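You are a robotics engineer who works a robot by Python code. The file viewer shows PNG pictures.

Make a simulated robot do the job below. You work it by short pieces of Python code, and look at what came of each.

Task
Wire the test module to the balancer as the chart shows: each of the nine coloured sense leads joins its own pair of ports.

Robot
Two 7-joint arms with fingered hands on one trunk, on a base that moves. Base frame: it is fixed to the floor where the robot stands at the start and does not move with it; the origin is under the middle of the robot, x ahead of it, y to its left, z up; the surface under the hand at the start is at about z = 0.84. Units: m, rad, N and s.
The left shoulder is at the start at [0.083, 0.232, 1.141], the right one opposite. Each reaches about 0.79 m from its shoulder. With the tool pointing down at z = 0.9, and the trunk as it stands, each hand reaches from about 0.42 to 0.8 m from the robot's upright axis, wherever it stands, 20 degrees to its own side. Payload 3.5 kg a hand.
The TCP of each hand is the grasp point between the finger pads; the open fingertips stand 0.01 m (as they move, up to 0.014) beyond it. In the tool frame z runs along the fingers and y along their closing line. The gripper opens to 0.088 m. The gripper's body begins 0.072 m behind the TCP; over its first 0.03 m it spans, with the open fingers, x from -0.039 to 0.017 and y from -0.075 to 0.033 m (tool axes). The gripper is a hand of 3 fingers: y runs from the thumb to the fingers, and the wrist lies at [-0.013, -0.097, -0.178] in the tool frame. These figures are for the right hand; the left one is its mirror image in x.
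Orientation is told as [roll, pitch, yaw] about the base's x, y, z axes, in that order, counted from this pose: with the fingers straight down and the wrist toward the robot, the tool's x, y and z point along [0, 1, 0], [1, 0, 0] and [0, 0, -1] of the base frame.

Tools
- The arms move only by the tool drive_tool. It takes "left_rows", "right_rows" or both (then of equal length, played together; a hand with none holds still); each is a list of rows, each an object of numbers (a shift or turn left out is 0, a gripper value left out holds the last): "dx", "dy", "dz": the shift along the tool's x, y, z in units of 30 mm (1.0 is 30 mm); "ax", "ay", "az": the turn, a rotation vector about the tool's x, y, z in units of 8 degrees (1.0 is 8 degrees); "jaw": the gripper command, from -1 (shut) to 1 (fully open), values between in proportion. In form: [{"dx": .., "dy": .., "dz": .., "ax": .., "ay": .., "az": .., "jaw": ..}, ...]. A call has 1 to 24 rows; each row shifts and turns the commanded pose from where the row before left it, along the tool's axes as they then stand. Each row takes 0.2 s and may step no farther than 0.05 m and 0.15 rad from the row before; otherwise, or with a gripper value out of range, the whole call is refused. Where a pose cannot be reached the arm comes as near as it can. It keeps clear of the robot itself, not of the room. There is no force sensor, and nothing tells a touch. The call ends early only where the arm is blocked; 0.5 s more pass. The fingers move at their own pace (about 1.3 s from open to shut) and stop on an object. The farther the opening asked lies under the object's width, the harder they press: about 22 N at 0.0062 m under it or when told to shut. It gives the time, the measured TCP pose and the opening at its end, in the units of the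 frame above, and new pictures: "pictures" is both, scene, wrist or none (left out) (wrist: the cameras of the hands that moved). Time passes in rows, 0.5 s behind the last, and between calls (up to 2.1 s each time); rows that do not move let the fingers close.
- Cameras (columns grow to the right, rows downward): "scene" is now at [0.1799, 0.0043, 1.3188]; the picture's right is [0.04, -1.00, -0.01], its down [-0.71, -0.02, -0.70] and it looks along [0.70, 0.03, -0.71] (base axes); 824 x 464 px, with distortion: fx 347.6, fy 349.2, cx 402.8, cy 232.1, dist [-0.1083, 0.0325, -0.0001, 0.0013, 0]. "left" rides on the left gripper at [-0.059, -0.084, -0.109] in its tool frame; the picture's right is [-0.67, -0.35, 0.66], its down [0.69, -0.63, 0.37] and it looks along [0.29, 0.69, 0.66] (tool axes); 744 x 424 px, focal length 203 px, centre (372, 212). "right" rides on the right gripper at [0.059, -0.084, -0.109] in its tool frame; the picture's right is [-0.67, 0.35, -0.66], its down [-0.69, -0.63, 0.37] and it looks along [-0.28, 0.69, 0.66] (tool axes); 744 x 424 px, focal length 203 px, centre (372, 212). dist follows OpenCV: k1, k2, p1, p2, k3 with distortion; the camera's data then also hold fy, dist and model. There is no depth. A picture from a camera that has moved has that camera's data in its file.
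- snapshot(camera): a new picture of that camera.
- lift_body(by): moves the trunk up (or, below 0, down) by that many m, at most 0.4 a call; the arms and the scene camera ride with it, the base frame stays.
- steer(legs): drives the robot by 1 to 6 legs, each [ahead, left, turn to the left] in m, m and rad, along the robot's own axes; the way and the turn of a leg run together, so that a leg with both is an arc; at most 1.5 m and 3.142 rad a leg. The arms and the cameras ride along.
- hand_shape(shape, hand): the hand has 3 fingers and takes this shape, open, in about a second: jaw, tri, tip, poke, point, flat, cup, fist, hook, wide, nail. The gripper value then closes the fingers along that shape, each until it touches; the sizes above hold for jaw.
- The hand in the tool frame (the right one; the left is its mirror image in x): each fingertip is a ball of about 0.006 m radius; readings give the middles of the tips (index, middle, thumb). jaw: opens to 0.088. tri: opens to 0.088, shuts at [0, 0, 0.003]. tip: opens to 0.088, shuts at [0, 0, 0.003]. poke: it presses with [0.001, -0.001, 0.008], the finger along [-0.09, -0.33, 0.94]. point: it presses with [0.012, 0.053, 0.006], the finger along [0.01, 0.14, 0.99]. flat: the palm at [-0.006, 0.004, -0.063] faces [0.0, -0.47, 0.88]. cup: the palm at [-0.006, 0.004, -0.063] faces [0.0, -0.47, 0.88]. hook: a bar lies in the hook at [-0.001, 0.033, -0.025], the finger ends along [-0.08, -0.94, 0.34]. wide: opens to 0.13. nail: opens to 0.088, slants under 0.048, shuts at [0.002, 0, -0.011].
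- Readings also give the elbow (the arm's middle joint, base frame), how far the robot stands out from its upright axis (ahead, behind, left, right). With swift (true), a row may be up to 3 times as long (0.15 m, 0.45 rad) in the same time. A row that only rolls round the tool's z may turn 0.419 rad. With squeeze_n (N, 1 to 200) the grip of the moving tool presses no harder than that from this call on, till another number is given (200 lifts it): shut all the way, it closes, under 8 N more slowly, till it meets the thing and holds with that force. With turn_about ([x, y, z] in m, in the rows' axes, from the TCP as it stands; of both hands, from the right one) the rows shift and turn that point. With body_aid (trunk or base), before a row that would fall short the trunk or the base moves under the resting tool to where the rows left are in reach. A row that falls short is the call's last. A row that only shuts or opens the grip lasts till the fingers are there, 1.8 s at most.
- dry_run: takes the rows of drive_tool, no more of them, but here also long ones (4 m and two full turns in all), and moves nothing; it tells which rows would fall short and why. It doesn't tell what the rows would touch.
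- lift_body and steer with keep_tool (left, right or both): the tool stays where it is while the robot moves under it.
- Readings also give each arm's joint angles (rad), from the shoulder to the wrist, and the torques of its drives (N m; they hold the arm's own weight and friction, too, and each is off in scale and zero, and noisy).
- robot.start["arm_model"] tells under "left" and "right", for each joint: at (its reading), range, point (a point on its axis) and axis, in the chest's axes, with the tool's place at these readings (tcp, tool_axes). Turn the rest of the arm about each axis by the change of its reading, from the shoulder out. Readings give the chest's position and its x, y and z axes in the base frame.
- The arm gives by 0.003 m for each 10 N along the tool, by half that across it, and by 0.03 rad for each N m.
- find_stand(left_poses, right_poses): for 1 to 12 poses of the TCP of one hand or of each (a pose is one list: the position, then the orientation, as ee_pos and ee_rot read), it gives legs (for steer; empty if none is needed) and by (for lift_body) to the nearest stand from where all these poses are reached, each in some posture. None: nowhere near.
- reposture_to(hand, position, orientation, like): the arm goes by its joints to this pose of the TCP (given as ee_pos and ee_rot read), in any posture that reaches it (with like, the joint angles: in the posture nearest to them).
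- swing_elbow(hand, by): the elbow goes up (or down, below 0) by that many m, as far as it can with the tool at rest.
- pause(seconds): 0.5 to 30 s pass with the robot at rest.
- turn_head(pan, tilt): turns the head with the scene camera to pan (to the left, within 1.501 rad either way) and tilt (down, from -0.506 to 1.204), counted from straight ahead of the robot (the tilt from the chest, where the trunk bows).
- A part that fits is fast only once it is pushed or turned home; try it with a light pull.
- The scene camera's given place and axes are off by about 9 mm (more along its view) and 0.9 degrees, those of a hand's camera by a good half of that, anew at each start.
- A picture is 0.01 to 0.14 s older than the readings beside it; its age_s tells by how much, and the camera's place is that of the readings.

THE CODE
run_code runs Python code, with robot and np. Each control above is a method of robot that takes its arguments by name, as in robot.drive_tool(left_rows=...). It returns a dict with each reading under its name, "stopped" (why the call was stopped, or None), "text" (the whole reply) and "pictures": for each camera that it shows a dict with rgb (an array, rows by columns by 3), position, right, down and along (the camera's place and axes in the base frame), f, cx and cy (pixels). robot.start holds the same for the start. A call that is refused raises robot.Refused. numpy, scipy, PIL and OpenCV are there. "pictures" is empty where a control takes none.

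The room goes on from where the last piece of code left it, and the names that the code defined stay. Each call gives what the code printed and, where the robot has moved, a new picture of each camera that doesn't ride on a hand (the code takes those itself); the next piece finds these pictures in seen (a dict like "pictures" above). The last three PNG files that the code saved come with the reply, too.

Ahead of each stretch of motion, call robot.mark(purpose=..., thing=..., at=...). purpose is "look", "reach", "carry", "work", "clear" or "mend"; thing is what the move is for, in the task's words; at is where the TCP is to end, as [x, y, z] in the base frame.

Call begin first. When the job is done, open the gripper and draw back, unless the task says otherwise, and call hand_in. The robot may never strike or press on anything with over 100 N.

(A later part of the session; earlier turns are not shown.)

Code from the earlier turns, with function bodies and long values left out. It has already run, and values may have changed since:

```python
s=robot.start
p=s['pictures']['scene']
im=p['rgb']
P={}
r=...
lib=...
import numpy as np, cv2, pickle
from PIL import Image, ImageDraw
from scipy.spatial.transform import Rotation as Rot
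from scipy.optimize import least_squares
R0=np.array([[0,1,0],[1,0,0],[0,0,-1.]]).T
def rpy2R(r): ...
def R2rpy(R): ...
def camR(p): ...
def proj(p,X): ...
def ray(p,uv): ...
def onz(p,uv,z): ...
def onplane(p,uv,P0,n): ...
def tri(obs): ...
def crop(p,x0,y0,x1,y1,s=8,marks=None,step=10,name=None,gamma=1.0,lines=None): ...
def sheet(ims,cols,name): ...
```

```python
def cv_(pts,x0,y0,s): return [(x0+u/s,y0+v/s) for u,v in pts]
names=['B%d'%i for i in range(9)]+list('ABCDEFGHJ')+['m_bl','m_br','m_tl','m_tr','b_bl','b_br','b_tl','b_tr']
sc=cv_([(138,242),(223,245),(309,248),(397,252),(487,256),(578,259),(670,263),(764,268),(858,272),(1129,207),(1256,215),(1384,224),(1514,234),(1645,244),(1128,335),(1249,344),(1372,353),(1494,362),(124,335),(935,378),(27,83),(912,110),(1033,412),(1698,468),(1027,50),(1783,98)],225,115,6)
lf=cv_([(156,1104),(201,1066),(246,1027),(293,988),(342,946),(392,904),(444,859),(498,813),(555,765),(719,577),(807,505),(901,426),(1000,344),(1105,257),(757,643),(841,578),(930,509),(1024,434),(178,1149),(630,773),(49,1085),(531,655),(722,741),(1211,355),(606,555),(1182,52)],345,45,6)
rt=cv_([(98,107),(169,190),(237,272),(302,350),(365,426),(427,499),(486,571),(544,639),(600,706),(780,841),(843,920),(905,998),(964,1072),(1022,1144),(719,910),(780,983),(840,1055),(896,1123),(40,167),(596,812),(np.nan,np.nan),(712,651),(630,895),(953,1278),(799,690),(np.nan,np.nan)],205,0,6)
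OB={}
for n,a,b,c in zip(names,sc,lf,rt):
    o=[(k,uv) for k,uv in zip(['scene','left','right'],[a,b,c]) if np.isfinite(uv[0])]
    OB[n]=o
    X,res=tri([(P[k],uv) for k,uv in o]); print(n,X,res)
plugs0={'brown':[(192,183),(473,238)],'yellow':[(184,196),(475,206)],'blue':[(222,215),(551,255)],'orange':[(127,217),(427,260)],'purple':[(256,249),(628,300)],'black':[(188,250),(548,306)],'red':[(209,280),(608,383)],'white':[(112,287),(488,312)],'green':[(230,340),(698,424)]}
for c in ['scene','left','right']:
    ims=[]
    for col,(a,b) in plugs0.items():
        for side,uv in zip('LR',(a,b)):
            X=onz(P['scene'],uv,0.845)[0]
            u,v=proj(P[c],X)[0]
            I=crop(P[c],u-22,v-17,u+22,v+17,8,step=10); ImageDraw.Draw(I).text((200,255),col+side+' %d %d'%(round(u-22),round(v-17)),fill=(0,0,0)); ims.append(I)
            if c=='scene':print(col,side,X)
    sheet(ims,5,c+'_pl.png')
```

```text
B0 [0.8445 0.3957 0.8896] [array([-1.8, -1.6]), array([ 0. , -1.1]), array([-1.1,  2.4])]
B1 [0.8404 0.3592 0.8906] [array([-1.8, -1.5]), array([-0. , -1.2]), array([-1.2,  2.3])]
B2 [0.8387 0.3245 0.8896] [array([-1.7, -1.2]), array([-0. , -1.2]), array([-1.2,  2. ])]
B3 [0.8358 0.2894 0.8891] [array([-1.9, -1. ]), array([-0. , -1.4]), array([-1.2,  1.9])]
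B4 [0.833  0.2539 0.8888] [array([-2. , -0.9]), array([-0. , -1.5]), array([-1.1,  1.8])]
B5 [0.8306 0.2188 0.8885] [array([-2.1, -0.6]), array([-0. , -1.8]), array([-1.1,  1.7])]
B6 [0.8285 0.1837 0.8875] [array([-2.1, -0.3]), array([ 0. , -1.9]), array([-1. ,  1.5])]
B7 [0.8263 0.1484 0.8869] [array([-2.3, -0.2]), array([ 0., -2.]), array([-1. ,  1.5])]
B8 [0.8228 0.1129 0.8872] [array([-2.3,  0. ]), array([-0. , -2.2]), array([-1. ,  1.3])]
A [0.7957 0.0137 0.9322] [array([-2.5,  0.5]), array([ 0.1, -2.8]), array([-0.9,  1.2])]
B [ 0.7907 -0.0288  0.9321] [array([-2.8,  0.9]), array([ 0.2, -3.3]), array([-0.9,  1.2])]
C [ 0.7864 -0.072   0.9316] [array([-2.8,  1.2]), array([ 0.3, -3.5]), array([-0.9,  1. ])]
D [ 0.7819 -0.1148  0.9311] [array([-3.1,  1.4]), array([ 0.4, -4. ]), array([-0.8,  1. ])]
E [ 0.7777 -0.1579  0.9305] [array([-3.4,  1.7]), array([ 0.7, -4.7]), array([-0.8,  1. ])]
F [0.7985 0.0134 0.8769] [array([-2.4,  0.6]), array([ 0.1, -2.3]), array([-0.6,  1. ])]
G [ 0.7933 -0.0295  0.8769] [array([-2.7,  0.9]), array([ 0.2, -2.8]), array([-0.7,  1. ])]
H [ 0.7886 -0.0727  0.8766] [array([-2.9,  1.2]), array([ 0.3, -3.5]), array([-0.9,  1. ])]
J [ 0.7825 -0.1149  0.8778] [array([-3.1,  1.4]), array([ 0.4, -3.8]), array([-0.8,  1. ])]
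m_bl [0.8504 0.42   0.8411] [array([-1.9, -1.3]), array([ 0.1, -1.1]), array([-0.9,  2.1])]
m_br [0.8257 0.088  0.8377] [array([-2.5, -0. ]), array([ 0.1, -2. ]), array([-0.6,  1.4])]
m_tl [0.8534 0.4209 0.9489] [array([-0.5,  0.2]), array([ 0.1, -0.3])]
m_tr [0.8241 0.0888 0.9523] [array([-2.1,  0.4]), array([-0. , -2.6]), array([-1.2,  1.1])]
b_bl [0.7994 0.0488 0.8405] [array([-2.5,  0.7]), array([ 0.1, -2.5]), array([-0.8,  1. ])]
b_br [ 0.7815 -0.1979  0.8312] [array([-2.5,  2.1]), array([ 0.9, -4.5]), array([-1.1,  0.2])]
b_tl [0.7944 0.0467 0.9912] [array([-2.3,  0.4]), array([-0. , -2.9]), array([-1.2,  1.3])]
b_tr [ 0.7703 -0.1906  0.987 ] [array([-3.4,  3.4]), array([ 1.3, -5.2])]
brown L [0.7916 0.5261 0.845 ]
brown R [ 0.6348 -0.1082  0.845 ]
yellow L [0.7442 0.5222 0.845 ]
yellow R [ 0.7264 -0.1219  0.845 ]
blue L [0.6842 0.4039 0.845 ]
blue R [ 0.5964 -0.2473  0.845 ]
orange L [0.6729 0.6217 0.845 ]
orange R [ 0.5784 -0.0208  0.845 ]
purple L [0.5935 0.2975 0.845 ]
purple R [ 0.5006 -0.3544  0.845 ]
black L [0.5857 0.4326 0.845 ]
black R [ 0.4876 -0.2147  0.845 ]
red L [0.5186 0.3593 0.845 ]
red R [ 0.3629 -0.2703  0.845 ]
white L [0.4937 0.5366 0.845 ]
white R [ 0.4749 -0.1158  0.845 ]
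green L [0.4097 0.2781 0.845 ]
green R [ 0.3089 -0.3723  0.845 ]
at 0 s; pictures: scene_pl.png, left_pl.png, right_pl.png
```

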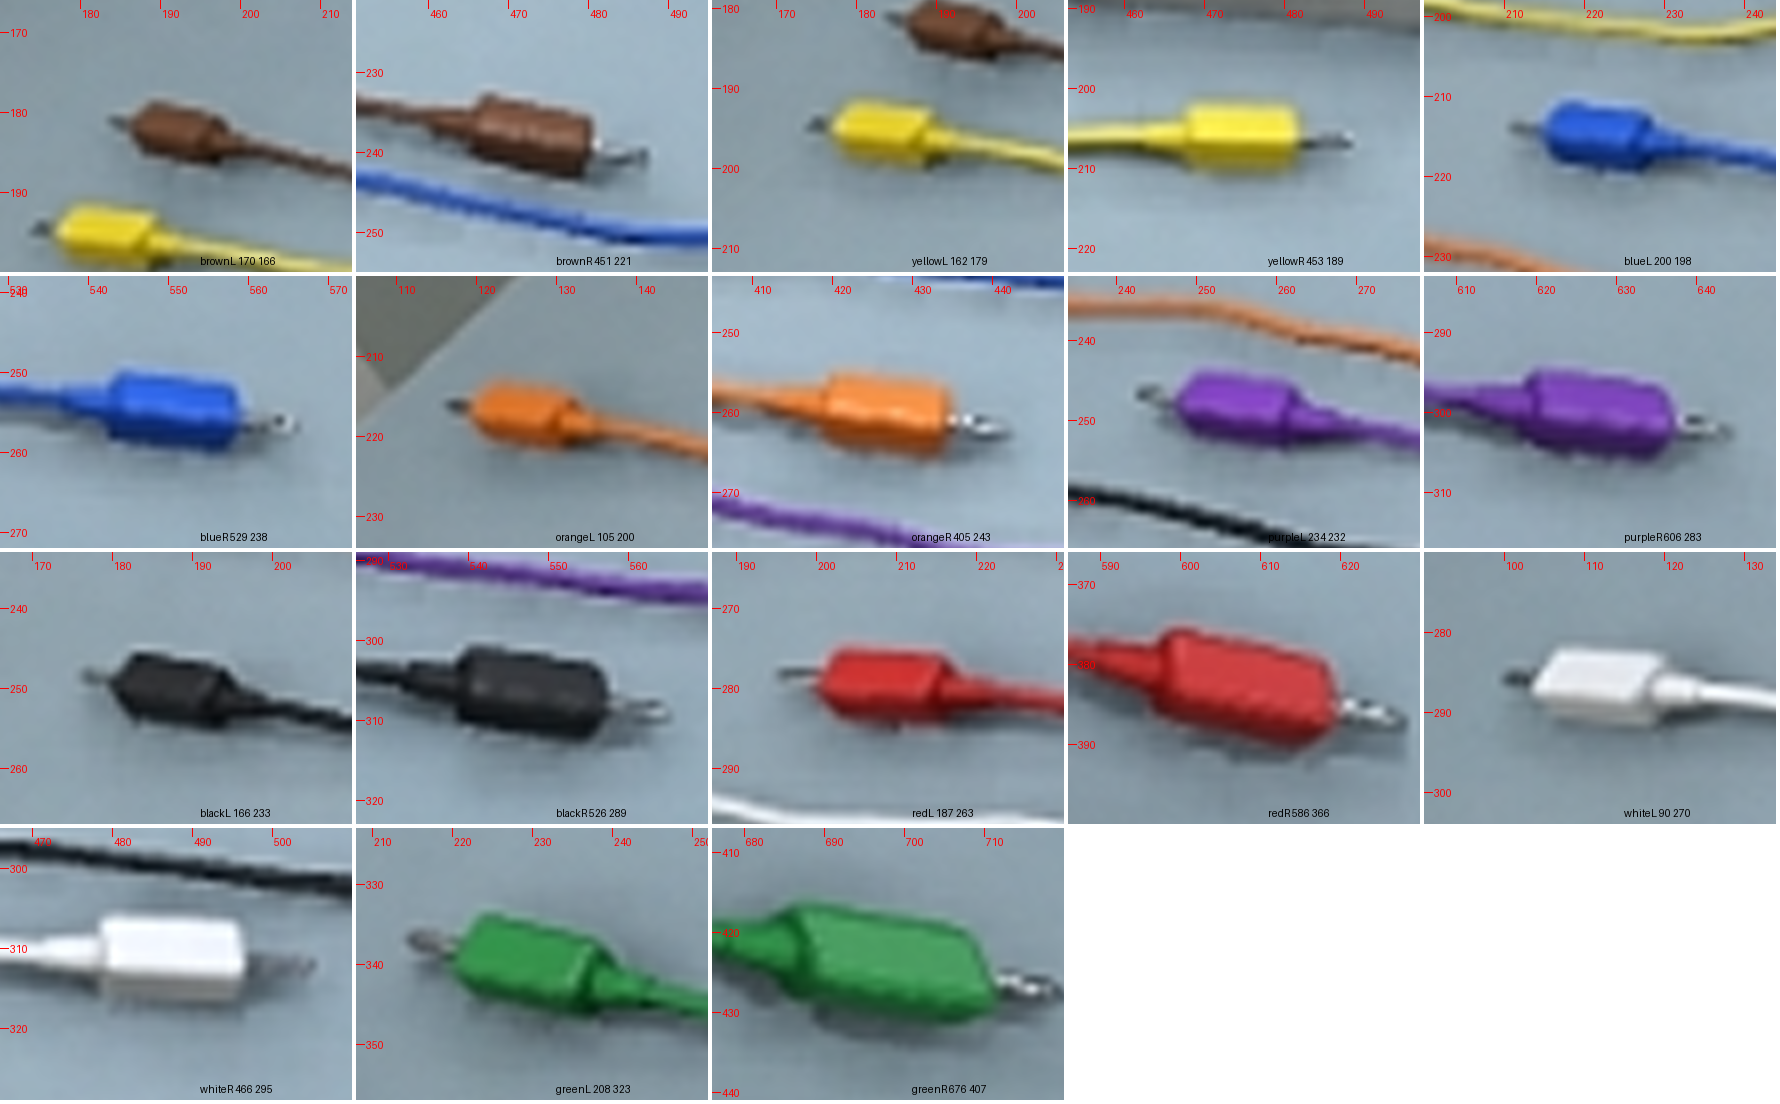

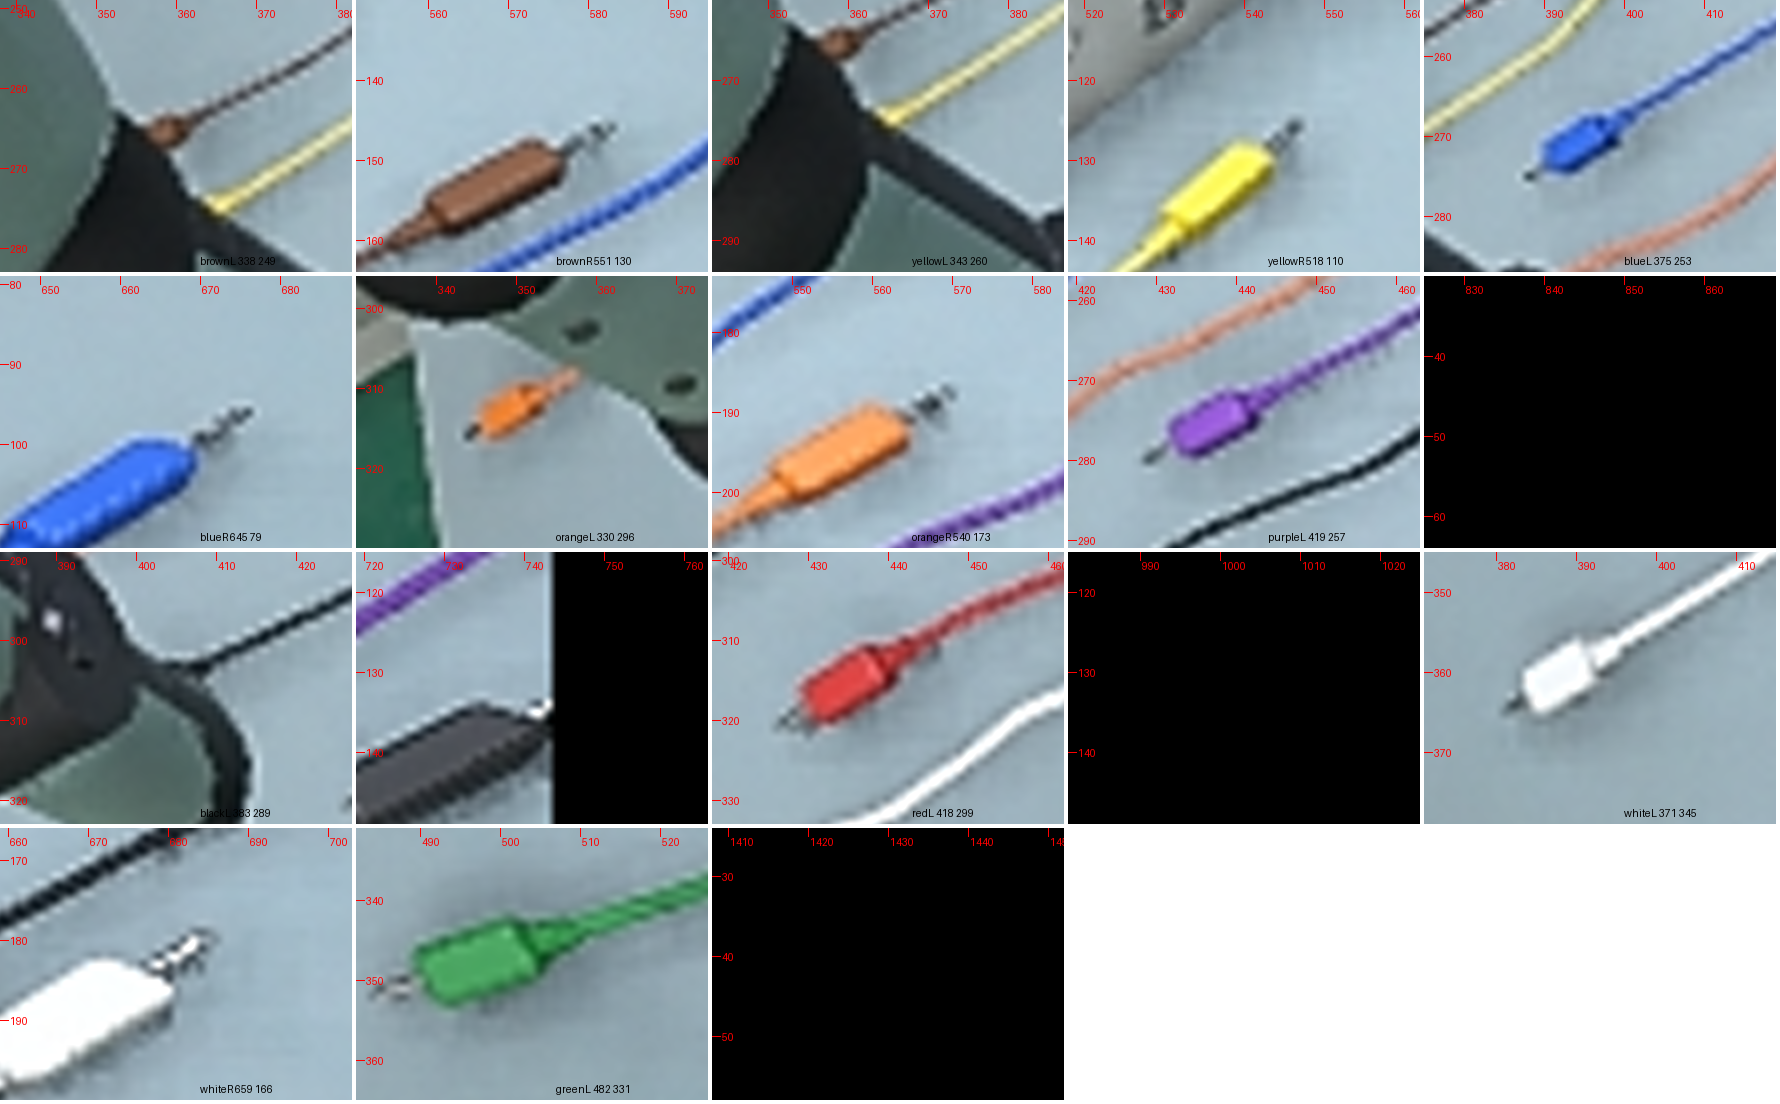

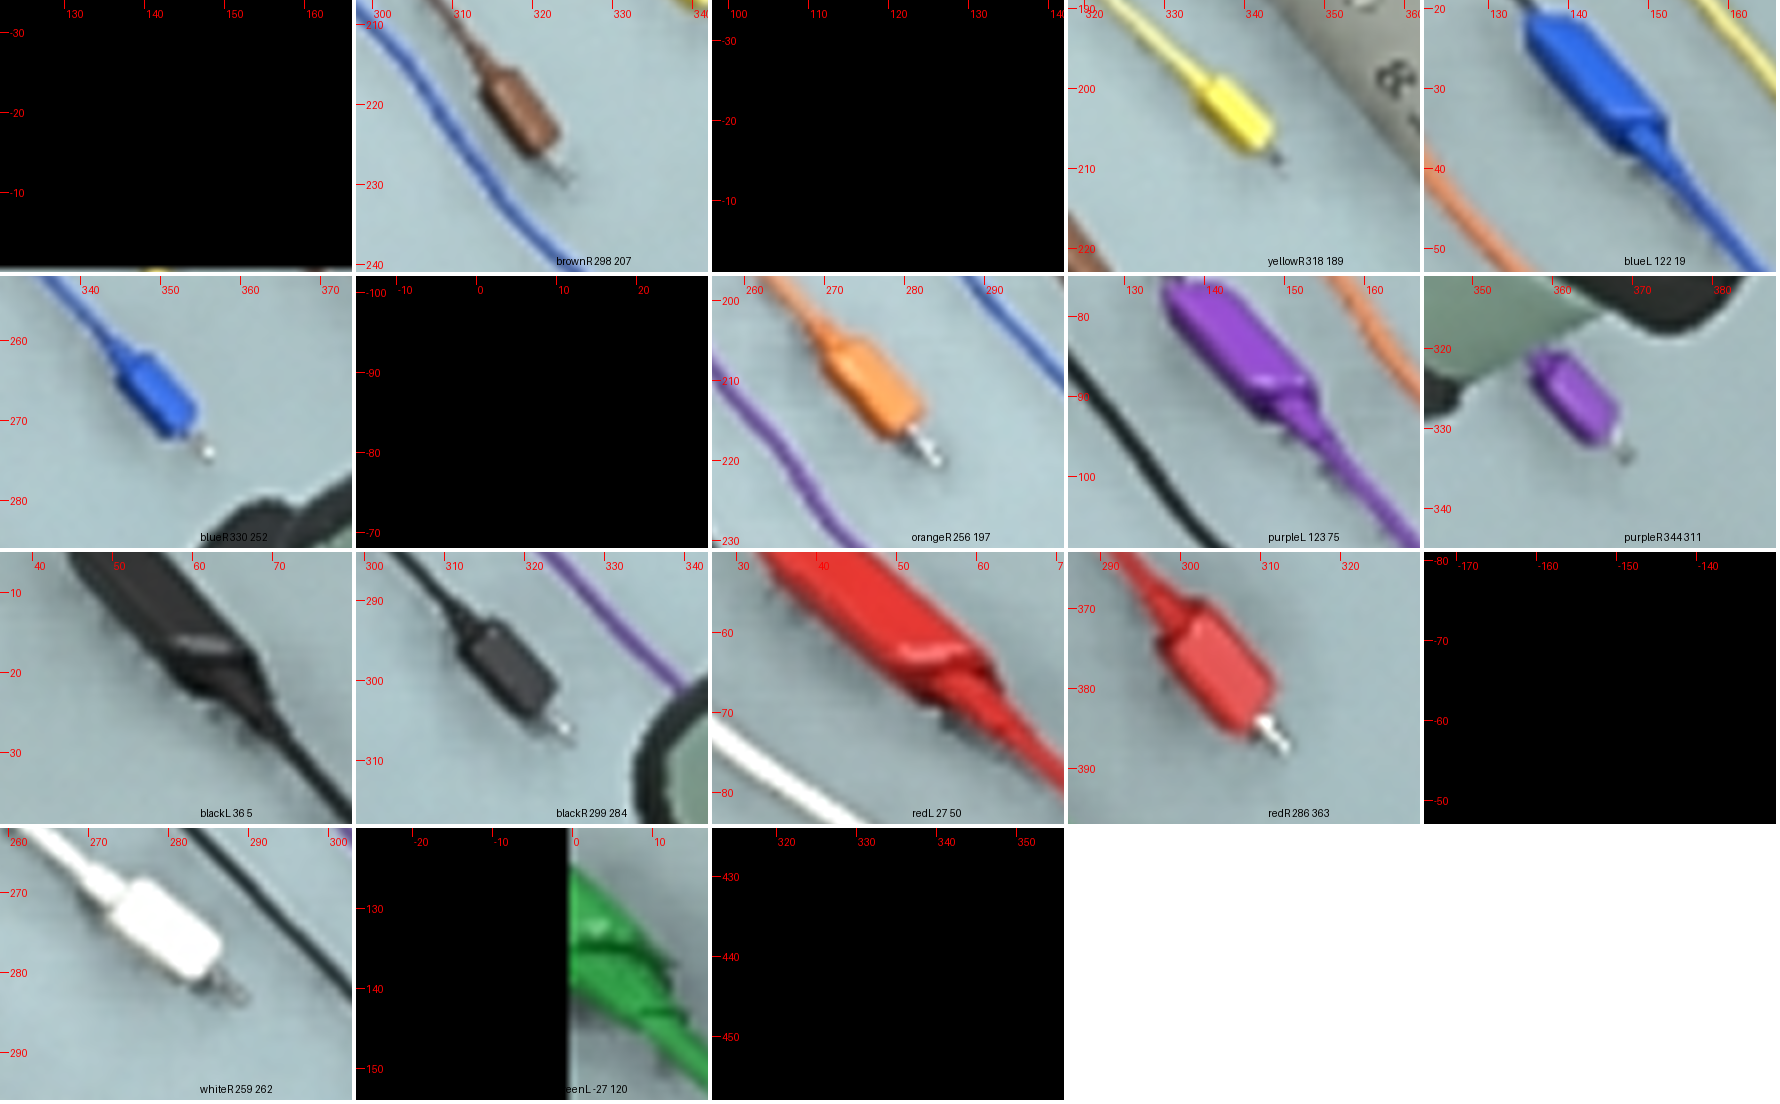

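```python
# plug body centres read from the sheets (tile x,y in sheet pixels)
def tile(k,x,y,o): 
    return (o[0]+(x-(k%5)*356)/8, o[1]+(y-(k//5)*276)/8)
PC={}
def add(n,c,k,x,y,o): PC.setdefault(n,[]).append((c,tile(k,x,y,o)))
for n,k,x,y,o in [('brownL',0,180,134,(170,166)),('brownR',1,532,137,(451,221)),('yellowL',2,887,133,(162,179)),('yellowR',3,1241,138,(453,189)),('blueL',4,1600,135,(200,198)),('blueR',5,173,411,(529,238)),('orangeL',6,525,415,(105,200)),('orangeR',7,887,416,(405,243)),('purpleL',8,1240,408,(234,232)),('purpleR',9,1598,414,(606,283)),('blackL',10,173,689,(166,233)),('blackR',11,532,693,(526,289)),('redL',12,885,685,(187,263)),('redR',13,1245,686,(586,366)),('whiteL',14,1601,686,(90,270)),('whiteR',15,172,959,(466,295)),('greenL',16,533,964,(208,323)),('greenR',17,892,963,(676,407))]: add(n,'scene',k,x,y,o)
for n,k,x,y,o in [('brownR',1,496,188,(551,130)),('yellowR',3,1219,190,(518,110)),('blueL',4,1580,144,(375,253)),('orangeL',6,511,411,(330,296)),('orangeR',7,839,454,(540,173)),('purpleL',8,1214,424,(419,257)),('redL',12,848,686,(418,299)),('whiteL',14,1560,678,(371,345)),('greenL',16,480,963,(482,331))]: add(n,'left',k,x,y,o)
for n,k,x,y,o in [('brownR',1,520,112,(298,207)),('yellowR',3,1234,115,(318,189)),('blueL',4,1596,85,(122,19)),('blueR',5,157,396,(330,252)),('orangeR',7,873,389,(256,197)),('purpleL',8,1241,347,(123,75)),('purpleR',9,1574,399,(344,311)),('blackR',11,507,670,(299,284)),('redR',13,1218,668,(286,363)),('whiteR',15,164,930,(259,262))]: add(n,'right',k,x,y,o)
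def corr(p,e):
    R=camR(p); q=dict(p)
    q['position']=p['position']+R@e[:3]
    R2=R@Rot.from_rotvec(e[3:6]).as_matrix()
    q['right'],q['down'],q['along']=R2.T
    return q
def ports(g):
    # g: module x,y(B4),z,yaw,pitch ; balancer x,y (C), zU, zL, yaw, pitch
    D={}
    u=np.array([np.sin(g[3]),-np.cos(g[3]),0])
    for i in range(9): D['B%d'%i]=np.array(g[:3])+u*(i-4)*g[4]
    u=np.array([np.sin(g[9]),-np.cos(g[9]),0])
    for i,n in enumerate('ABCDE'): D[n]=np.array([g[5],g[6],g[7]])+u*(i-2)*g[10]
    for i,n in enumerate('FGHJ'): D[n]=np.array([g[5],g[6],g[8]])+u*(i-2)*g[10]
    return D
g0=np.array([0.833,0.254,0.889,-0.08,0.035,0.787,-0.072,0.932,0.877,-0.11,0.043])
pn=list(PC); cn=['m_bl','m_br','b_bl','b_br','m_tl','m_tr','b_tl','b_tr']
x0=np.r_[np.zeros(18),g0,0.838,0.007,np.ravel([onz(P['scene'],PC[n][0][1],0.845)[0][:2] for n in pn]),np.ravel([tri([(P[k],uv) for k,uv in OB[n]])[0][:2] for n in cn[:4]]),0.95,0.99]
def unpack(x):
    E={c:x[6*i:6*i+6] for i,c in enumerate(['scene','left','right'])}
    D=ports(x[18:29]); zt,h=x[29:31]
    for i,n in enumerate(pn): D[n]=np.r_[x[31+2*i:33+2*i],zt+h]
    k=31+2*len(pn)
    for i,n in enumerate(cn[:4]): 
        D[n]=np.r_[x[k+2*i:k+2*i+2],zt]; D[cn[4+i]]=np.r_[x[k+2*i:k+2*i+2],x[-2 if i<2 else -1]]
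    return E,D
def res(x):
    E,D=unpack(x); Q={c:corr(P[c],E[c]) for c in E}; r=[]
    for n,o in list(OB.items())+list(PC.items()):
        for c,uv in o: r+=list((proj(Q[c],D[n])[0]-uv)/(0.5 if n in cn else 0.3 if n in PC else 0.2))
    r+=list(E['scene'][:3]/0.006)+list(E['scene'][3:]/0.009)
    for c in['left','right']: r+=list(E[c][:3]/0.003)+list(E[c][3:]/0.005)
    r+=[(x[30]-0.0065)/0.001]
    return np.array(r)
S=least_squares(res,x0,x_scale=0.01,loss='soft_l1')
E,D=unpack(S.x); print(E,S.x[18:31],np.sqrt(np.mean(res(S.x)**2)))
for n in D: print(n,D[n])
cov=np.linalg.inv(S.jac.T@S.jac); print(np.sqrt(np.diag(cov))[:31])
```

```text
{'scene': array([-0.0023, -0.003 ,  0.005 , -0.0052, -0.0063,  0.0106]), 'left': array([-0.002 , -0.0017, -0.0067,  0.002 ,  0.0054, -0.0048]), 'right': array([-0.0044,  0.0019,  0.0019, -0.0016,  0.0008, -0.0044])} [ 0.8291  0.2526  0.8898 -0.0864  0.0354  0.7783 -0.0706  0.9358  0.8836 -0.1152  0.0425  0.8432  0.0058] 0.5890504872911523
B0 [0.8413 0.3936 0.8898]
B1 [0.8382 0.3584 0.8898]
B2 [0.8352 0.3231 0.8898]
B3 [0.8321 0.2879 0.8898]
B4 [0.8291 0.2526 0.8898]
B5 [0.826  0.2174 0.8898]
B6 [0.8229 0.1821 0.8898]
B7 [0.8199 0.1469 0.8898]
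B8 [0.8168 0.1117 0.8898]
A [0.7881 0.0137 0.9358]
B [ 0.7832 -0.0285  0.9358]
C [ 0.7783 -0.0706  0.9358]
D [ 0.7734 -0.1128  0.9358]
E [ 0.7685 -0.155   0.9358]
F [0.7881 0.0137 0.8836]
G [ 0.7832 -0.0285  0.8836]
H [ 0.7783 -0.0706  0.8836]
J [ 0.7734 -0.1128  0.8836]
brownL [0.7935 0.5285 0.849 ]
brownR [ 0.6284 -0.0992  0.849 ]
yellowL [0.747  0.5268 0.849 ]
yellowR [ 0.7173 -0.1123  0.849 ]
blueL [0.6845 0.4071 0.849 ]
blueR [ 0.5895 -0.2345  0.849 ]
orangeL [0.6752 0.628  0.849 ]
orangeR [ 0.5741 -0.0132  0.849 ]
purpleL [0.5949 0.3028 0.849 ]
purpleR [ 0.4941 -0.3381  0.849 ]
blackL [0.5872 0.4376 0.849 ]
blackR [ 0.4823 -0.2029  0.849 ]
redL [0.521  0.3648 0.849 ]
redR [ 0.3615 -0.2577  0.849 ]
whiteL [0.4984 0.5431 0.849 ]
whiteR [ 0.4739 -0.106   0.849 ]
greenL [0.4117 0.2832 0.849 ]
greenR [ 0.308  -0.3572  0.849 ]
m_bl [0.8455 0.4166 0.8432]
m_tl [0.8455 0.4166 0.9555]
m_br [0.8167 0.0874 0.8432]
m_tr [0.8167 0.0874 0.9555]
b_bl [0.7936 0.0472 0.8432]
b_tl [0.7936 0.0472 0.9898]
b_br [ 0.7669 -0.1901  0.8432]
b_tr [ 0.7669 -0.1901  0.9898]
[0.0033 0.004  0.0042 0.003  0.0034 0.0033 0.0038 0.003  0.0037 0.0038 0.0038 0.0037 0.0036 0.0032 0.0035 0.0036 0.0031 0.0033 0.0126 0.0059 0.0109 0.0052
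 0.0009 0.0113 0.0046 0.0098 0.0109 0.0057 0.001  0.0118 0.0011]
at 0 s; pictures: none, as the robot has not moved
```

```python
lib2=r'''
from scipy.spatial import ConvexHull
from scipy.ndimage import map_coordinates, gaussian_filter
from scipy.optimize import minimize
def corr(p,e):
    R=camR(p); q=dict(p)
    q['position']=p['position']+R@e[:3]
    R2=R@Rot.from_rotvec(e[3:6]).as_matrix()
    q['right'],q['down'],q['along']=R2.T
    return q
def _sph(n=6):
    o=[]
    for a in np.linspace(0,np.pi/2,n):
        for b in np.linspace(0,np.pi/2,n):
            o.append([np.sin(a),np.cos(a)*np.cos(b),np.cos(a)*np.sin(b)])
    return np.unique(np.round(o,6),axis=0)
SP=_sph(4)
SG=np.array([[a,b,c] for a in(-1,1) for b in(-1,1) for c in(-1,1)])
def boxpts(L,W,H,r=0.002):
    h=np.array([L,W,H])/2-r
    return ((h+SP*r)[None]*SG[:,None]).reshape(-1,3)
def hull(uv):
    return uv[ConvexHull(uv).vertices]
def sd_poly(H,pts):
    # signed distance to convex ccw polygon (approx, max of half planes)
    e=np.roll(H,-1,0)-H; l=np.linalg.norm(e,axis=1); k=l>1e-9
    n=np.stack([e[k,1],-e[k,0]],1)/l[k,None]
    return ((pts[:,None,:]-H[k][None])*n[None]).sum(2).max(1)
def contour(H,ds=0.7):
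    C=np.vstack([H,H[:1]]); l=np.linalg.norm(np.diff(C,axis=0),axis=1); s=np.r_[0,np.cumsum(l)]
    t=np.arange(0,s[-1],ds); pts=np.stack([np.interp(t,s,C[:,0]),np.interp(t,s,C[:,1])],1)
    tg=np.roll(pts,-1,0)-np.roll(pts,1,0); tg/=np.linalg.norm(tg,axis=1)[:,None]
    return pts,np.stack([tg[:,1],-tg[:,0]],1)
def samp(im,pts):
    return np.stack([map_coordinates(im[...,c].astype(np.float32),[pts[...,1],pts[...,0]],order=1,mode='nearest') for c in range(3)],-1)
def edges(im,H,rng=2.0,minc=25):
    pts,n=contour(H); t=np.arange(-rng-1,rng+1.01,0.25)
    S=samp(im,pts[:,None]+n[:,None]*t[None,:,None])
    d=np.linalg.norm(S[:,4:]-S[:,:-4],axis=2); tt=t[2:-2]
    w=d*np.exp(-0.5*(tt/(rng*1.0))**2)
    j=w.argmax(1); out=[];
    for i in range(len(pts)):
        a=max(0,j[i]-3);b=min(len(tt),j[i]+4); dd=d[i,a:b]
        if d[i,j[i]]<minc or not(0<pts[i,0]<im.shape[1]-1 and 0<pts[i,1]<im.shape[0]-1): continue
        dd=np.maximum(dd-0.5*dd.max(),0)
        out.append(pts[i]+n[i]*(dd@tt[a:b]/dd.sum()))
    return np.array(out).reshape(-1,2)
def Rz(a): return Rot.from_euler('z',a).as_matrix()
def Ry(a): return Rot.from_euler('y',a).as_matrix()
def Rx(a): return Rot.from_euler('x',a).as_matrix()
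def plug_lines(q,c,R,dim,pin=0.016):
    H=hull(proj(q,boxpts(*dim)@R.T+c))
    return [np.vstack([H,H[:1]]),proj(q,[c+R[:,0]*dim[0]/2,c+R[:,0]*(dim[0]/2+pin)])]
'''
open('lib2.py','w').write(lib2); exec(lib2)
Q={c:corr(P[c],E[c]) for c in E}
zt=S.x[29]
PL={n:np.r_[D[n][:2],(np.pi/2-0.1 if n[-1]=='L' else -np.pi/2-0.1)] for n in pn}
dim=np.array([0.030,0.018,0.012])
for it in range(5):
    ED={}
    for n in pn:
        c=np.r_[PL[n][:2],zt+0.006]
        for cam,_ in PC[n]:
            H=hull(proj(Q[cam],boxpts(*dim)@Rz(PL[n][2]).T+c))
            e=edges(P[cam]['rgb'],H,2.0 if it<2 else 1.2)
            rear=proj(Q[cam],[c-Rz(PL[n][2])[:,0]*(dim[0]/2+t) for t in(0,0.003,0.006)])
            sc_=Q[cam]['f']/np.linalg.norm(c-Q[cam]['position'])
            e=e[np.linalg.norm(e[:,None]-rear[None],axis=2).min(1)>0.0055*sc_*1.2]
            ED[n,cam]=e
    def rs(x):
        r=[]
        for i,n in enumerate(pn):
            B=boxpts(*x[:3])@Rz(x[5+3*i]).T+np.r_[x[3+3*i:5+3*i],zt+0.006]
            for cam,_ in PC[n]: r.append(sd_poly(hull(proj(Q[cam],B)),ED[n,cam]))
        return np.concatenate(r)
    so=least_squares(rs,np.r_[dim,np.ravel([PL[n] for n in pn])],loss='soft_l1',f_scale=0.3,x_scale=np.r_[[0.001]*3,[0.001,0.001,0.05]*18],max_nfev=8)
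    dim=so.x[:3]
    for i,n in enumerate(pn): PL[n]=so.x[3+3*i:6+3*i]
    print(dim,np.sqrt(np.mean(so.fun**2)))
for n in pn: print(n,PL[n][:2],np.degrees(PL[n][2]))
ims=[]
for n in pn:
    c=np.r_[PL[n][:2],zt+0.006];u,v=proj(Q['scene'],c)[0]
    ims.append(crop(P['scene'],u-24,v-14,u+24,v+14,8,step=0,lines=plug_lines(Q['scene'],c,Rz(PL[n][2]),dim)))
sheet(ims,4,'a.png')
```

```text
[0.0278 0.012  0.0118] 0.7737907579733349
[0.0275 0.0122 0.0125] 0.46361561970108794
[0.0273 0.0122 0.0126] 0.29653709574782583
[0.0273 0.0122 0.0126] 0.29454373126422473
[0.0273 0.0122 0.0126] 0.2938333034690064
brownL [0.7931 0.5279] 75.14652670475505
brownR [ 0.6283 -0.0989] -105.84490143957147
yellowL [0.7457 0.525 ] 77.73204834257622
yellowR [ 0.7165 -0.1115] -90.02606607882824
blueL [0.6841 0.4066] 81.77803159151412
blueR [ 0.5889 -0.2339] -98.35998790813214
orangeL [0.6746 0.6263] 81.31720026585333
orangeR [ 0.5741 -0.0126] -98.85441845216343
purpleL [0.5943 0.3019] 81.537788525436
purpleR [ 0.4939 -0.3371] -99.58173047363633
blackL [0.5862 0.4361] 80.54405236591198
blackR [ 0.4823 -0.2023] -99.8980267039923
redL [0.5207 0.3634] 88.27383474298921
redR [ 0.3614 -0.2567] -103.73071732240892
whiteL [0.4984 0.5402] 85.66782232728124
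whiteR [ 0.4736 -0.1051] -90.7762035123107
greenL [0.4114 0.283 ] 81.43247530984777
greenR [ 0.308  -0.3547] -99.75912851915913
at 0 s; pictures: a.png
```

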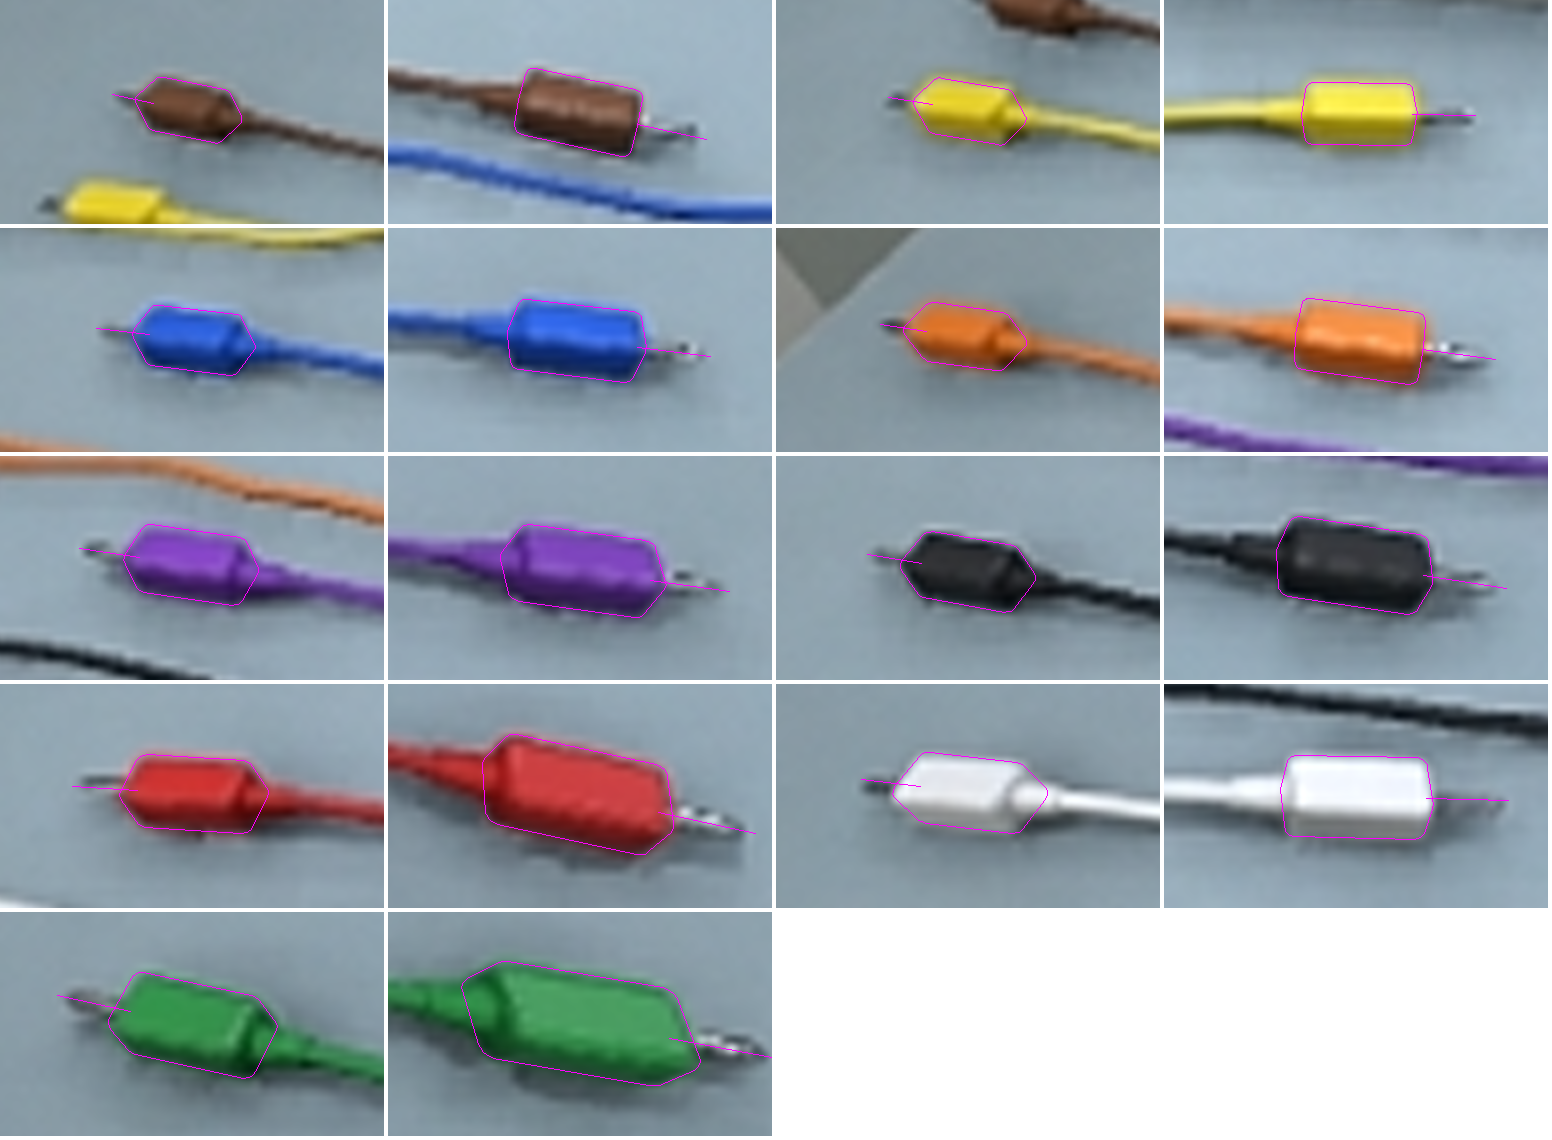

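```python
lib3=r'''
AM=robot.start['arm_model']
def _rot(a,t):
    K=np.array([[0,-a[2],a[1]],[a[2],0,-a[0]],[-a[1],a[0],0]]); return np.eye(3)+np.sin(t)*K+(1-np.cos(t))*K@K
_A={h:dict(at=np.array(AM[h]['at']),pt=np.array(AM[h]['point']),ax=np.array(AM[h]['axis'])/np.linalg.norm(AM[h]['axis'],axis=1)[:,None],tcp=np.array(AM[h]['tcp']),R=np.array(AM[h]['tool_axes']).T,rg=np.array(AM[h]['range'])) for h in('left','right')}
def fk(h,q,ch):
    m=_A[h]; R=ch[1].copy(); t=ch[0].copy(); pts=[];axs=[]
    for i in range(7):
        pts.append(R@m['pt'][i]+t); axs.append(R@m['ax'][i])
        Ri=_rot(m['ax'][i],q[i]-m['at'][i]); t=t+R@(m['pt'][i]-Ri@m['pt'][i]); R=R@Ri
    return R@m['tcp']+t,R@m['R'],np.array(pts),np.array(axs)
def ik(h,p,R,q0,ch,it=60,mar=0.03):
    q=np.array(q0,float); rg=_A[h]['rg']
    for k in range(it):
        pp,RR,pts,axs=fk(h,q,ch)
        e=np.r_[p-pp,0.2*Rot.from_matrix(R@RR.T).as_rotvec()]
        if np.linalg.norm(e)<2e-4: break
        J=np.vstack([np.cross(axs,pp-pts).T,0.2*axs.T])
        dq=J.T@np.linalg.solve(J@J.T+1e-4*np.eye(6),e)
        bad=((q+dq<rg[:,0]+mar)&(dq<0))|((q+dq>rg[:,1]-mar)&(dq>0))
        if bad.any():
            J[:,bad]=0; dq=J.T@np.linalg.solve(J@J.T+1e-4*np.eye(6),e)
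        dq*=min(1,0.25/max(1e-9,abs(dq).max())); q=np.clip(q+dq,rg[:,0]+mar,rg[:,1]-mar)
    return q,np.linalg.norm(e)
def chest(r): return (np.array(r['chest position']),np.array(r['chest axes']).T)
def toolR(h,psi,t):
    d=np.array([np.cos(psi),np.sin(psi),0]);up=np.array([0,0,1.])
    z=np.sin(t)*d-np.cos(t)*up; x=(np.cos(t)*d+np.sin(t)*up)*(1 if h=='left' else -1)
    return np.array([x,np.cross(z,x),z]).T
def track(h,q,p,R,ch,n=12):
    p0,Ra,_,_=fk(h,q,ch); rv=Rot.from_matrix(Ra.T@R).as_rotvec(); w=0
    for s in np.linspace(0,1,n+1)[1:]:
        q,e=ik(h,p0+(p-p0)*s,Ra@Rot.from_rotvec(rv*s).as_matrix(),q,ch,it=25); w=max(w,e)
    return q,w,e
'''
open('lib3.py','w').write(lib3); exec(lib3)
st=robot.start; ch0=chest(st)
for h in('left','right'): print(fk(h,st[h+'_joint angles'],ch0)[:2])
print('table edge',onz(Q['scene'],[(1,316),(200,369),(400,417),(630,463),(800,455),(680,222),(205,128)],zt))
print('base front (z=0.3)',onz(Q['left'],[(620,372),(640,345),(700,328)],0.3),onz(Q['right'],[(168,385),(140,345),(75,326)],0.3))
CH={'black':('B0','F'),'brown':('B1','A'),'red':('B2','G'),'orange':('B3','B'),'yellow':('B4','H'),'green':('B5','D'),'blue':('B6','C'),'purple':('B7','J'),'white':('B8','E')}
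def evalstand(bx,by,hd,dz,t,verbose=False):
    ch=(Rz(hd)@ch0[0]+[bx,by,dz],Rz(hd)@ch0[1]); out=[]
    for h,s,k in(('left','L',0),('right','R',1)):
        for col in CH:
            q=np.array(st[h+'_joint angles'])
            pl=PL[col+s]; q,w,e=track(h,q,np.r_[pl[:2],zt+0.009],toolR(h,pl[2],t),ch,5)
            q2,w2,e2=track(h,q,D[CH[col][k]]-[0.016,0,0],toolR(h,-0.1,t),ch,6)
            if verbose: print(h,col,q.round(2),round(e,4),q2.round(2),round(w2,4),round(e2,4))
            if e>0.002: out.append(col+s)
            if e2>0.002: out.append(CH[col][k])
    return out
for bx,by,hd,dz in[(0,0,0,0),(0.05,0.1,-0.1,0),(0.1,0.1,-0.1,0),(0.15,0.1,-0.1,0),(0.1,0.1,-0.1,-0.08),(0.1,0.05,0,0),(0.1,0.1,-0.1,0.08)]:
    print(bx,by,hd,dz,evalstand(bx,by,hd,dz,np.radians(27)))
```

```text
(array([0.4725, 0.2156, 1.2647]), array([[ 0.0003,  1.    ,  0.0029],
       [ 1.    , -0.0004,  0.0005],
       [ 0.0005,  0.0029, -1.    ]]))
(array([ 0.4194, -0.0866,  1.1779]), array([[-0.0024,  1.0001,  0.0009],
       [ 1.    ,  0.0024, -0.0008],
       [-0.0008,  0.0009, -1.0001]]))
table edge [[ 0.4357  0.7146  0.8432]
 [ 0.3669  0.3159  0.8432]
 [ 0.3178  0.0237  0.8432]
 [ 0.2665 -0.2543  0.8432]
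 [ 0.2789 -0.4631  0.8432]
 [ 0.6853 -0.5331  0.8432]
 [ 1.0606  0.6253  0.8432]]
base front (z=0.3) [[ 0.2472  0.1506  0.3   ]
 [ 0.2785  0.0546  0.3   ]
 [ 0.2594 -0.0806  0.3   ]] [[ 0.2203 -0.1496  0.3   ]
 [ 0.2666 -0.0129  0.3   ]
 [ 0.2446  0.135   0.3   ]]
0 0 0 0 ['B0', 'brownL', 'B1', 'B2', 'orangeL', 'B3', 'yellowL', 'B4', 'B5', 'B6', 'B7', 'B8', 'F', 'A', 'G', 'B', 'H', 'greenR', 'D', 'C', 'J']
0.05 0.1 -0.1 0 ['B0', 'B1', 'B2', 'B3', 'B4', 'greenL', 'B5', 'B6', 'B7', 'B8', 'F', 'redR', 'greenR', 'D', 'purpleR']
0.1 0.1 -0.1 0 ['greenL', 'redR', 'greenR', 'D', 'purpleR']
0.15 0.1 -0.1 0 ['redL', 'greenL', 'B8', 'blackR', 'redR', 'B', 'greenR', 'D', 'purpleR', 'whiteR']
0.1 0.1 -0.1 -0.08 ['redL', 'greenL', 'A', 'redR', 'greenR']
0.1 0.05 0 0 ['B0', 'B1', 'B2', 'greenL', 'redR', 'greenR', 'D', 'purpleR']
0.1 0.1 -0.1 0.08 ['B0', 'B1', 'greenL', 'blackR', 'redR', 'greenR', 'purpleR']
at 0 s; pictures: none, as the robot has not moved
```

```python
print(evalstand(0.1,0.1,-0.1,0,np.radians(27),True))
t=np.radians(27)
def pose(h,p,psi,t): return list(map(float,np.r_[p,R2rpy(toolR(h,psi,t))]))
Lp=[pose('left',np.r_[PL[c+'L'][:2],zt+0.009],PL[c+'L'][2],t) for c in CH]+[pose('left',D[n]-[0.016,0,0],-0.09,t) for n in('B0','B4','B8')]
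Rp=[pose('right',np.r_[PL[c+'R'][:2],zt+0.009],PL[c+'R'][2],t) for c in CH]+[pose('right',D[n]-[0.016,0,0],-0.11,t) for n in('F','A','E')]
r=robot.find_stand(left_poses=Lp,right_poses=Rp); print(r['text'])
```

```text
left black [ 0.94  1.57 -1.17  2.26  0.91 -1.45  1.49] 0.0 [ 1.43  0.77 -1.03  0.19  2.66 -1.57 -1.72] 0.0006 0.0006
left brown [ 1.02  1.18 -0.91  1.21  1.11 -0.95  0.42] 0.0 [ 1.28  0.83 -0.71  0.58  2.3  -1.47 -1.5 ] 0.0001 0.0001
left red [ 0.35  0.85 -0.42  2.45  1.1  -2.51  1.63] 0.0001 [ 1.21  0.78 -0.55  0.73  2.1  -1.46 -1.36] 0.0001 0.0001
left orange [ 0.85  1.64 -1.1   1.58  1.04 -0.71  0.7 ] 0.0 [ 1.32  0.86 -0.98  0.83  2.34 -1.21 -1.39] 0.0 0.0
left yellow [ 0.95  1.33 -0.96  1.48  1.05 -1.01  0.69] 0.0 [ 1.29  0.81 -0.89  0.89  2.2  -1.2  -1.29] 0.0002 0.0
left green [ 1.19  0.87 -1.46  2.42  1.92 -2.83  2.79] 0.0707 [ 1.24  0.7  -0.7   0.93  1.98 -1.27 -1.16] 0.0001 0.0001
left blue [ 1.07  1.29 -1.12  1.89  1.01 -1.48  1.31] 0.0 [ 1.38  0.74 -1.06  0.95  2.16 -1.05 -1.19] 0.0002 0.0001
left purple [ 1.24  1.14 -1.35  2.21  1.19 -1.97  1.88] 0.0 [ 1.46  0.71 -1.21  0.94  2.21 -0.95 -1.17] 0.0001 0.0
left white [ 0.24  2.02 -0.79  2.38  0.57 -1.04  1.68] 0.0001 [ 1.36  0.56 -0.9   0.91  1.9  -1.1  -1.03] 0.0001 0.0
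right black [ 2.19  0.8  -2.54  2.38 -2.82  1.46 -1.41] 0.0 [ 2.01  0.38 -2.49  0.97 -2.4  -0.55 -2.01] 0.0075 0.0
right brown [ 1.84  0.64 -1.92  1.69 -2.63  1.72 -2.05] 0.0001 [ 2.11  0.43 -2.47  1.02 -2.5  -0.59 -1.86] 0.0001 0.0001
right red [ 1.89  0.96 -2.39  2.34 -2.83  1.78 -1.69] 0.089 [ 2.01  0.48 -2.49  1.04 -2.39 -0.57 -2.09] 0.0008 0.0
right orange [ 1.93  0.45 -1.92  1.8  -2.62  1.81 -1.94] 0.0001 [ 2.12  0.52 -2.51  1.09 -2.43 -0.62 -1.97] 0.0002 0.0
right yellow [ 1.75  0.65 -1.83  1.41 -2.62  1.37 -2.34] 0.0002 [ 1.99  0.59 -2.45  1.08 -2.46 -0.6  -2.11] 0.0002 0.0
right green [-1.12  1.59  0.69  2.4  -2.79  1.03 -2.54] 0.1304 [-1.12  2.53  1.2   1.6  -2.83 -0.28 -2.13] 0.1309 0.1309
right blue [ 1.88  1.07 -2.12  2.01 -2.79  1.43 -2.  ] 0.0 [ 2.09  0.64 -2.46  1.13 -2.54 -0.64 -1.97] 0.0002 0.0
right purple [ 2.11  1.4  -2.54  2.21 -2.83  1.19 -1.93] 0.0184 [ 1.95  0.7  -2.41  1.1  -2.54 -0.64 -2.11] 0.0011 0.0001
right white [ 2.13  0.6  -2.27  2.38 -2.77  1.65 -1.5 ] 0.0001 [ 2.04  0.82 -2.43  1.13 -2.62 -0.75 -2.  ] 0.02 0.0001
['greenL', 'redR', 'greenR', 'D', 'purpleR']
legs: None
by: None
at 0 s; pictures: scene
```

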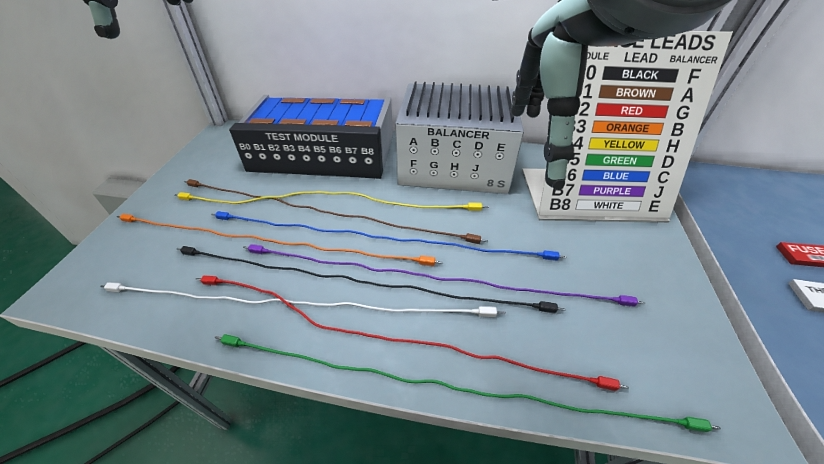

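```python
def longrow(p0,Ra,p1,Rb):
    d=Ra.T@(p1-p0)/0.03; a=Rot.from_matrix(Ra.T@Rb).as_rotvec()/np.radians(8)
    return dict(dx=float(d[0]),dy=float(d[1]),dz=float(d[2]),ax=float(a[0]),ay=float(a[1]),az=float(a[2]))
def dry(h,poses,stand=(0,0,0),cur=None):
    cur=cur or st
    p,R=np.array(cur[h+'_ee_pos']),rpy2R(cur[h+'_ee_rot']); rows=[]
    for p1,R1 in poses:
        p1=Rz(-stand[2])@(np.array(p1)-[stand[0],stand[1],0]);R1=Rz(-stand[2])@R1
        rows.append(longrow(p,R,p1,R1));p,R=p1,R1
    return robot.dry_run(**{h+'_rows':rows})
def seq(h,col,t):
    s='L' if h=='left' else 'R'; pl=PL[col+s]; pt=D[CH[col][h=='right']]
    g=np.r_[pl[:2],zt+0.009]; Rg=toolR(h,pl[2],t); Ri=toolR(h,-0.1,t)
    return [(g+[0,0,0.08],Rg),(g,Rg),(g+[0,0,0.1],Rg),(pt-[0.06,0,0],Ri),(pt-[0.016,0,0],Ri)]
r=dry('left',seq('left','yellow',t),(0.12,0.1,-0.1)); print(r)
r=dry('right',seq('right','purple',t),(0.12,0.1,-0.1)); print(r)
print(onz(Q['scene'],[(228,428)],0.0), onz(Q['scene'],[(585,455)],0.3),onz(Q['scene'],[(585,455)],0.0))
```

```text
{'stopped': None, 'text': 'every row is in reach\nleft fingertips at the last pose, as now bent (base frame): [[0.671, 0.172, 0.887], [0.684, 0.171, 0.893], [0.675, 0.271, 0.891]]', 'every row is in reach': '', 'left fingertips at the last pose, as now bent (base frame)': [[0.671, 0.172, 0.887], [0.684, 0.171, 0.893], [0.675, 0.271, 0.891]], 'pictures': {}}
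{'stopped': None, 'text': 'right hand would fall short: row 2, 3 (row 2: joint 5 at its end (1 is at the shoulder); short by 0.08 m and 0.0 rad; another posture of the arm reaches the last pose; with body_aid the robot looks for a place from which the rows are in reach)\nright fingertips at the last pose, as now bent (base frame): [[0.651, -0.099, 0.881], [0.664, -0.098, 0.886], [0.655, -0.198, 0.884]]', 'right hand would fall short': 'row 2, 3 (row 2: joint 5 at its end (1 is at the shoulder); short by 0.08 m and 0.0 rad; another posture of the arm reaches the last pose; with body_aid the robot looks for a place from which the rows are in reach)', 'right fingertips at the last pose, as now bent (base frame)': [[0.651, -0.099, 0.881], [0.664, -0.098, 0.886], [0.655, -0.198, 0.884]], 'pictures': {}}
[[0.482 0.669 0.   ]] [[ 0.3789 -0.4412  0.3   ]] [[ 0.4359 -0.5734  0.    ]]
at 0 s; pictures: scene
```

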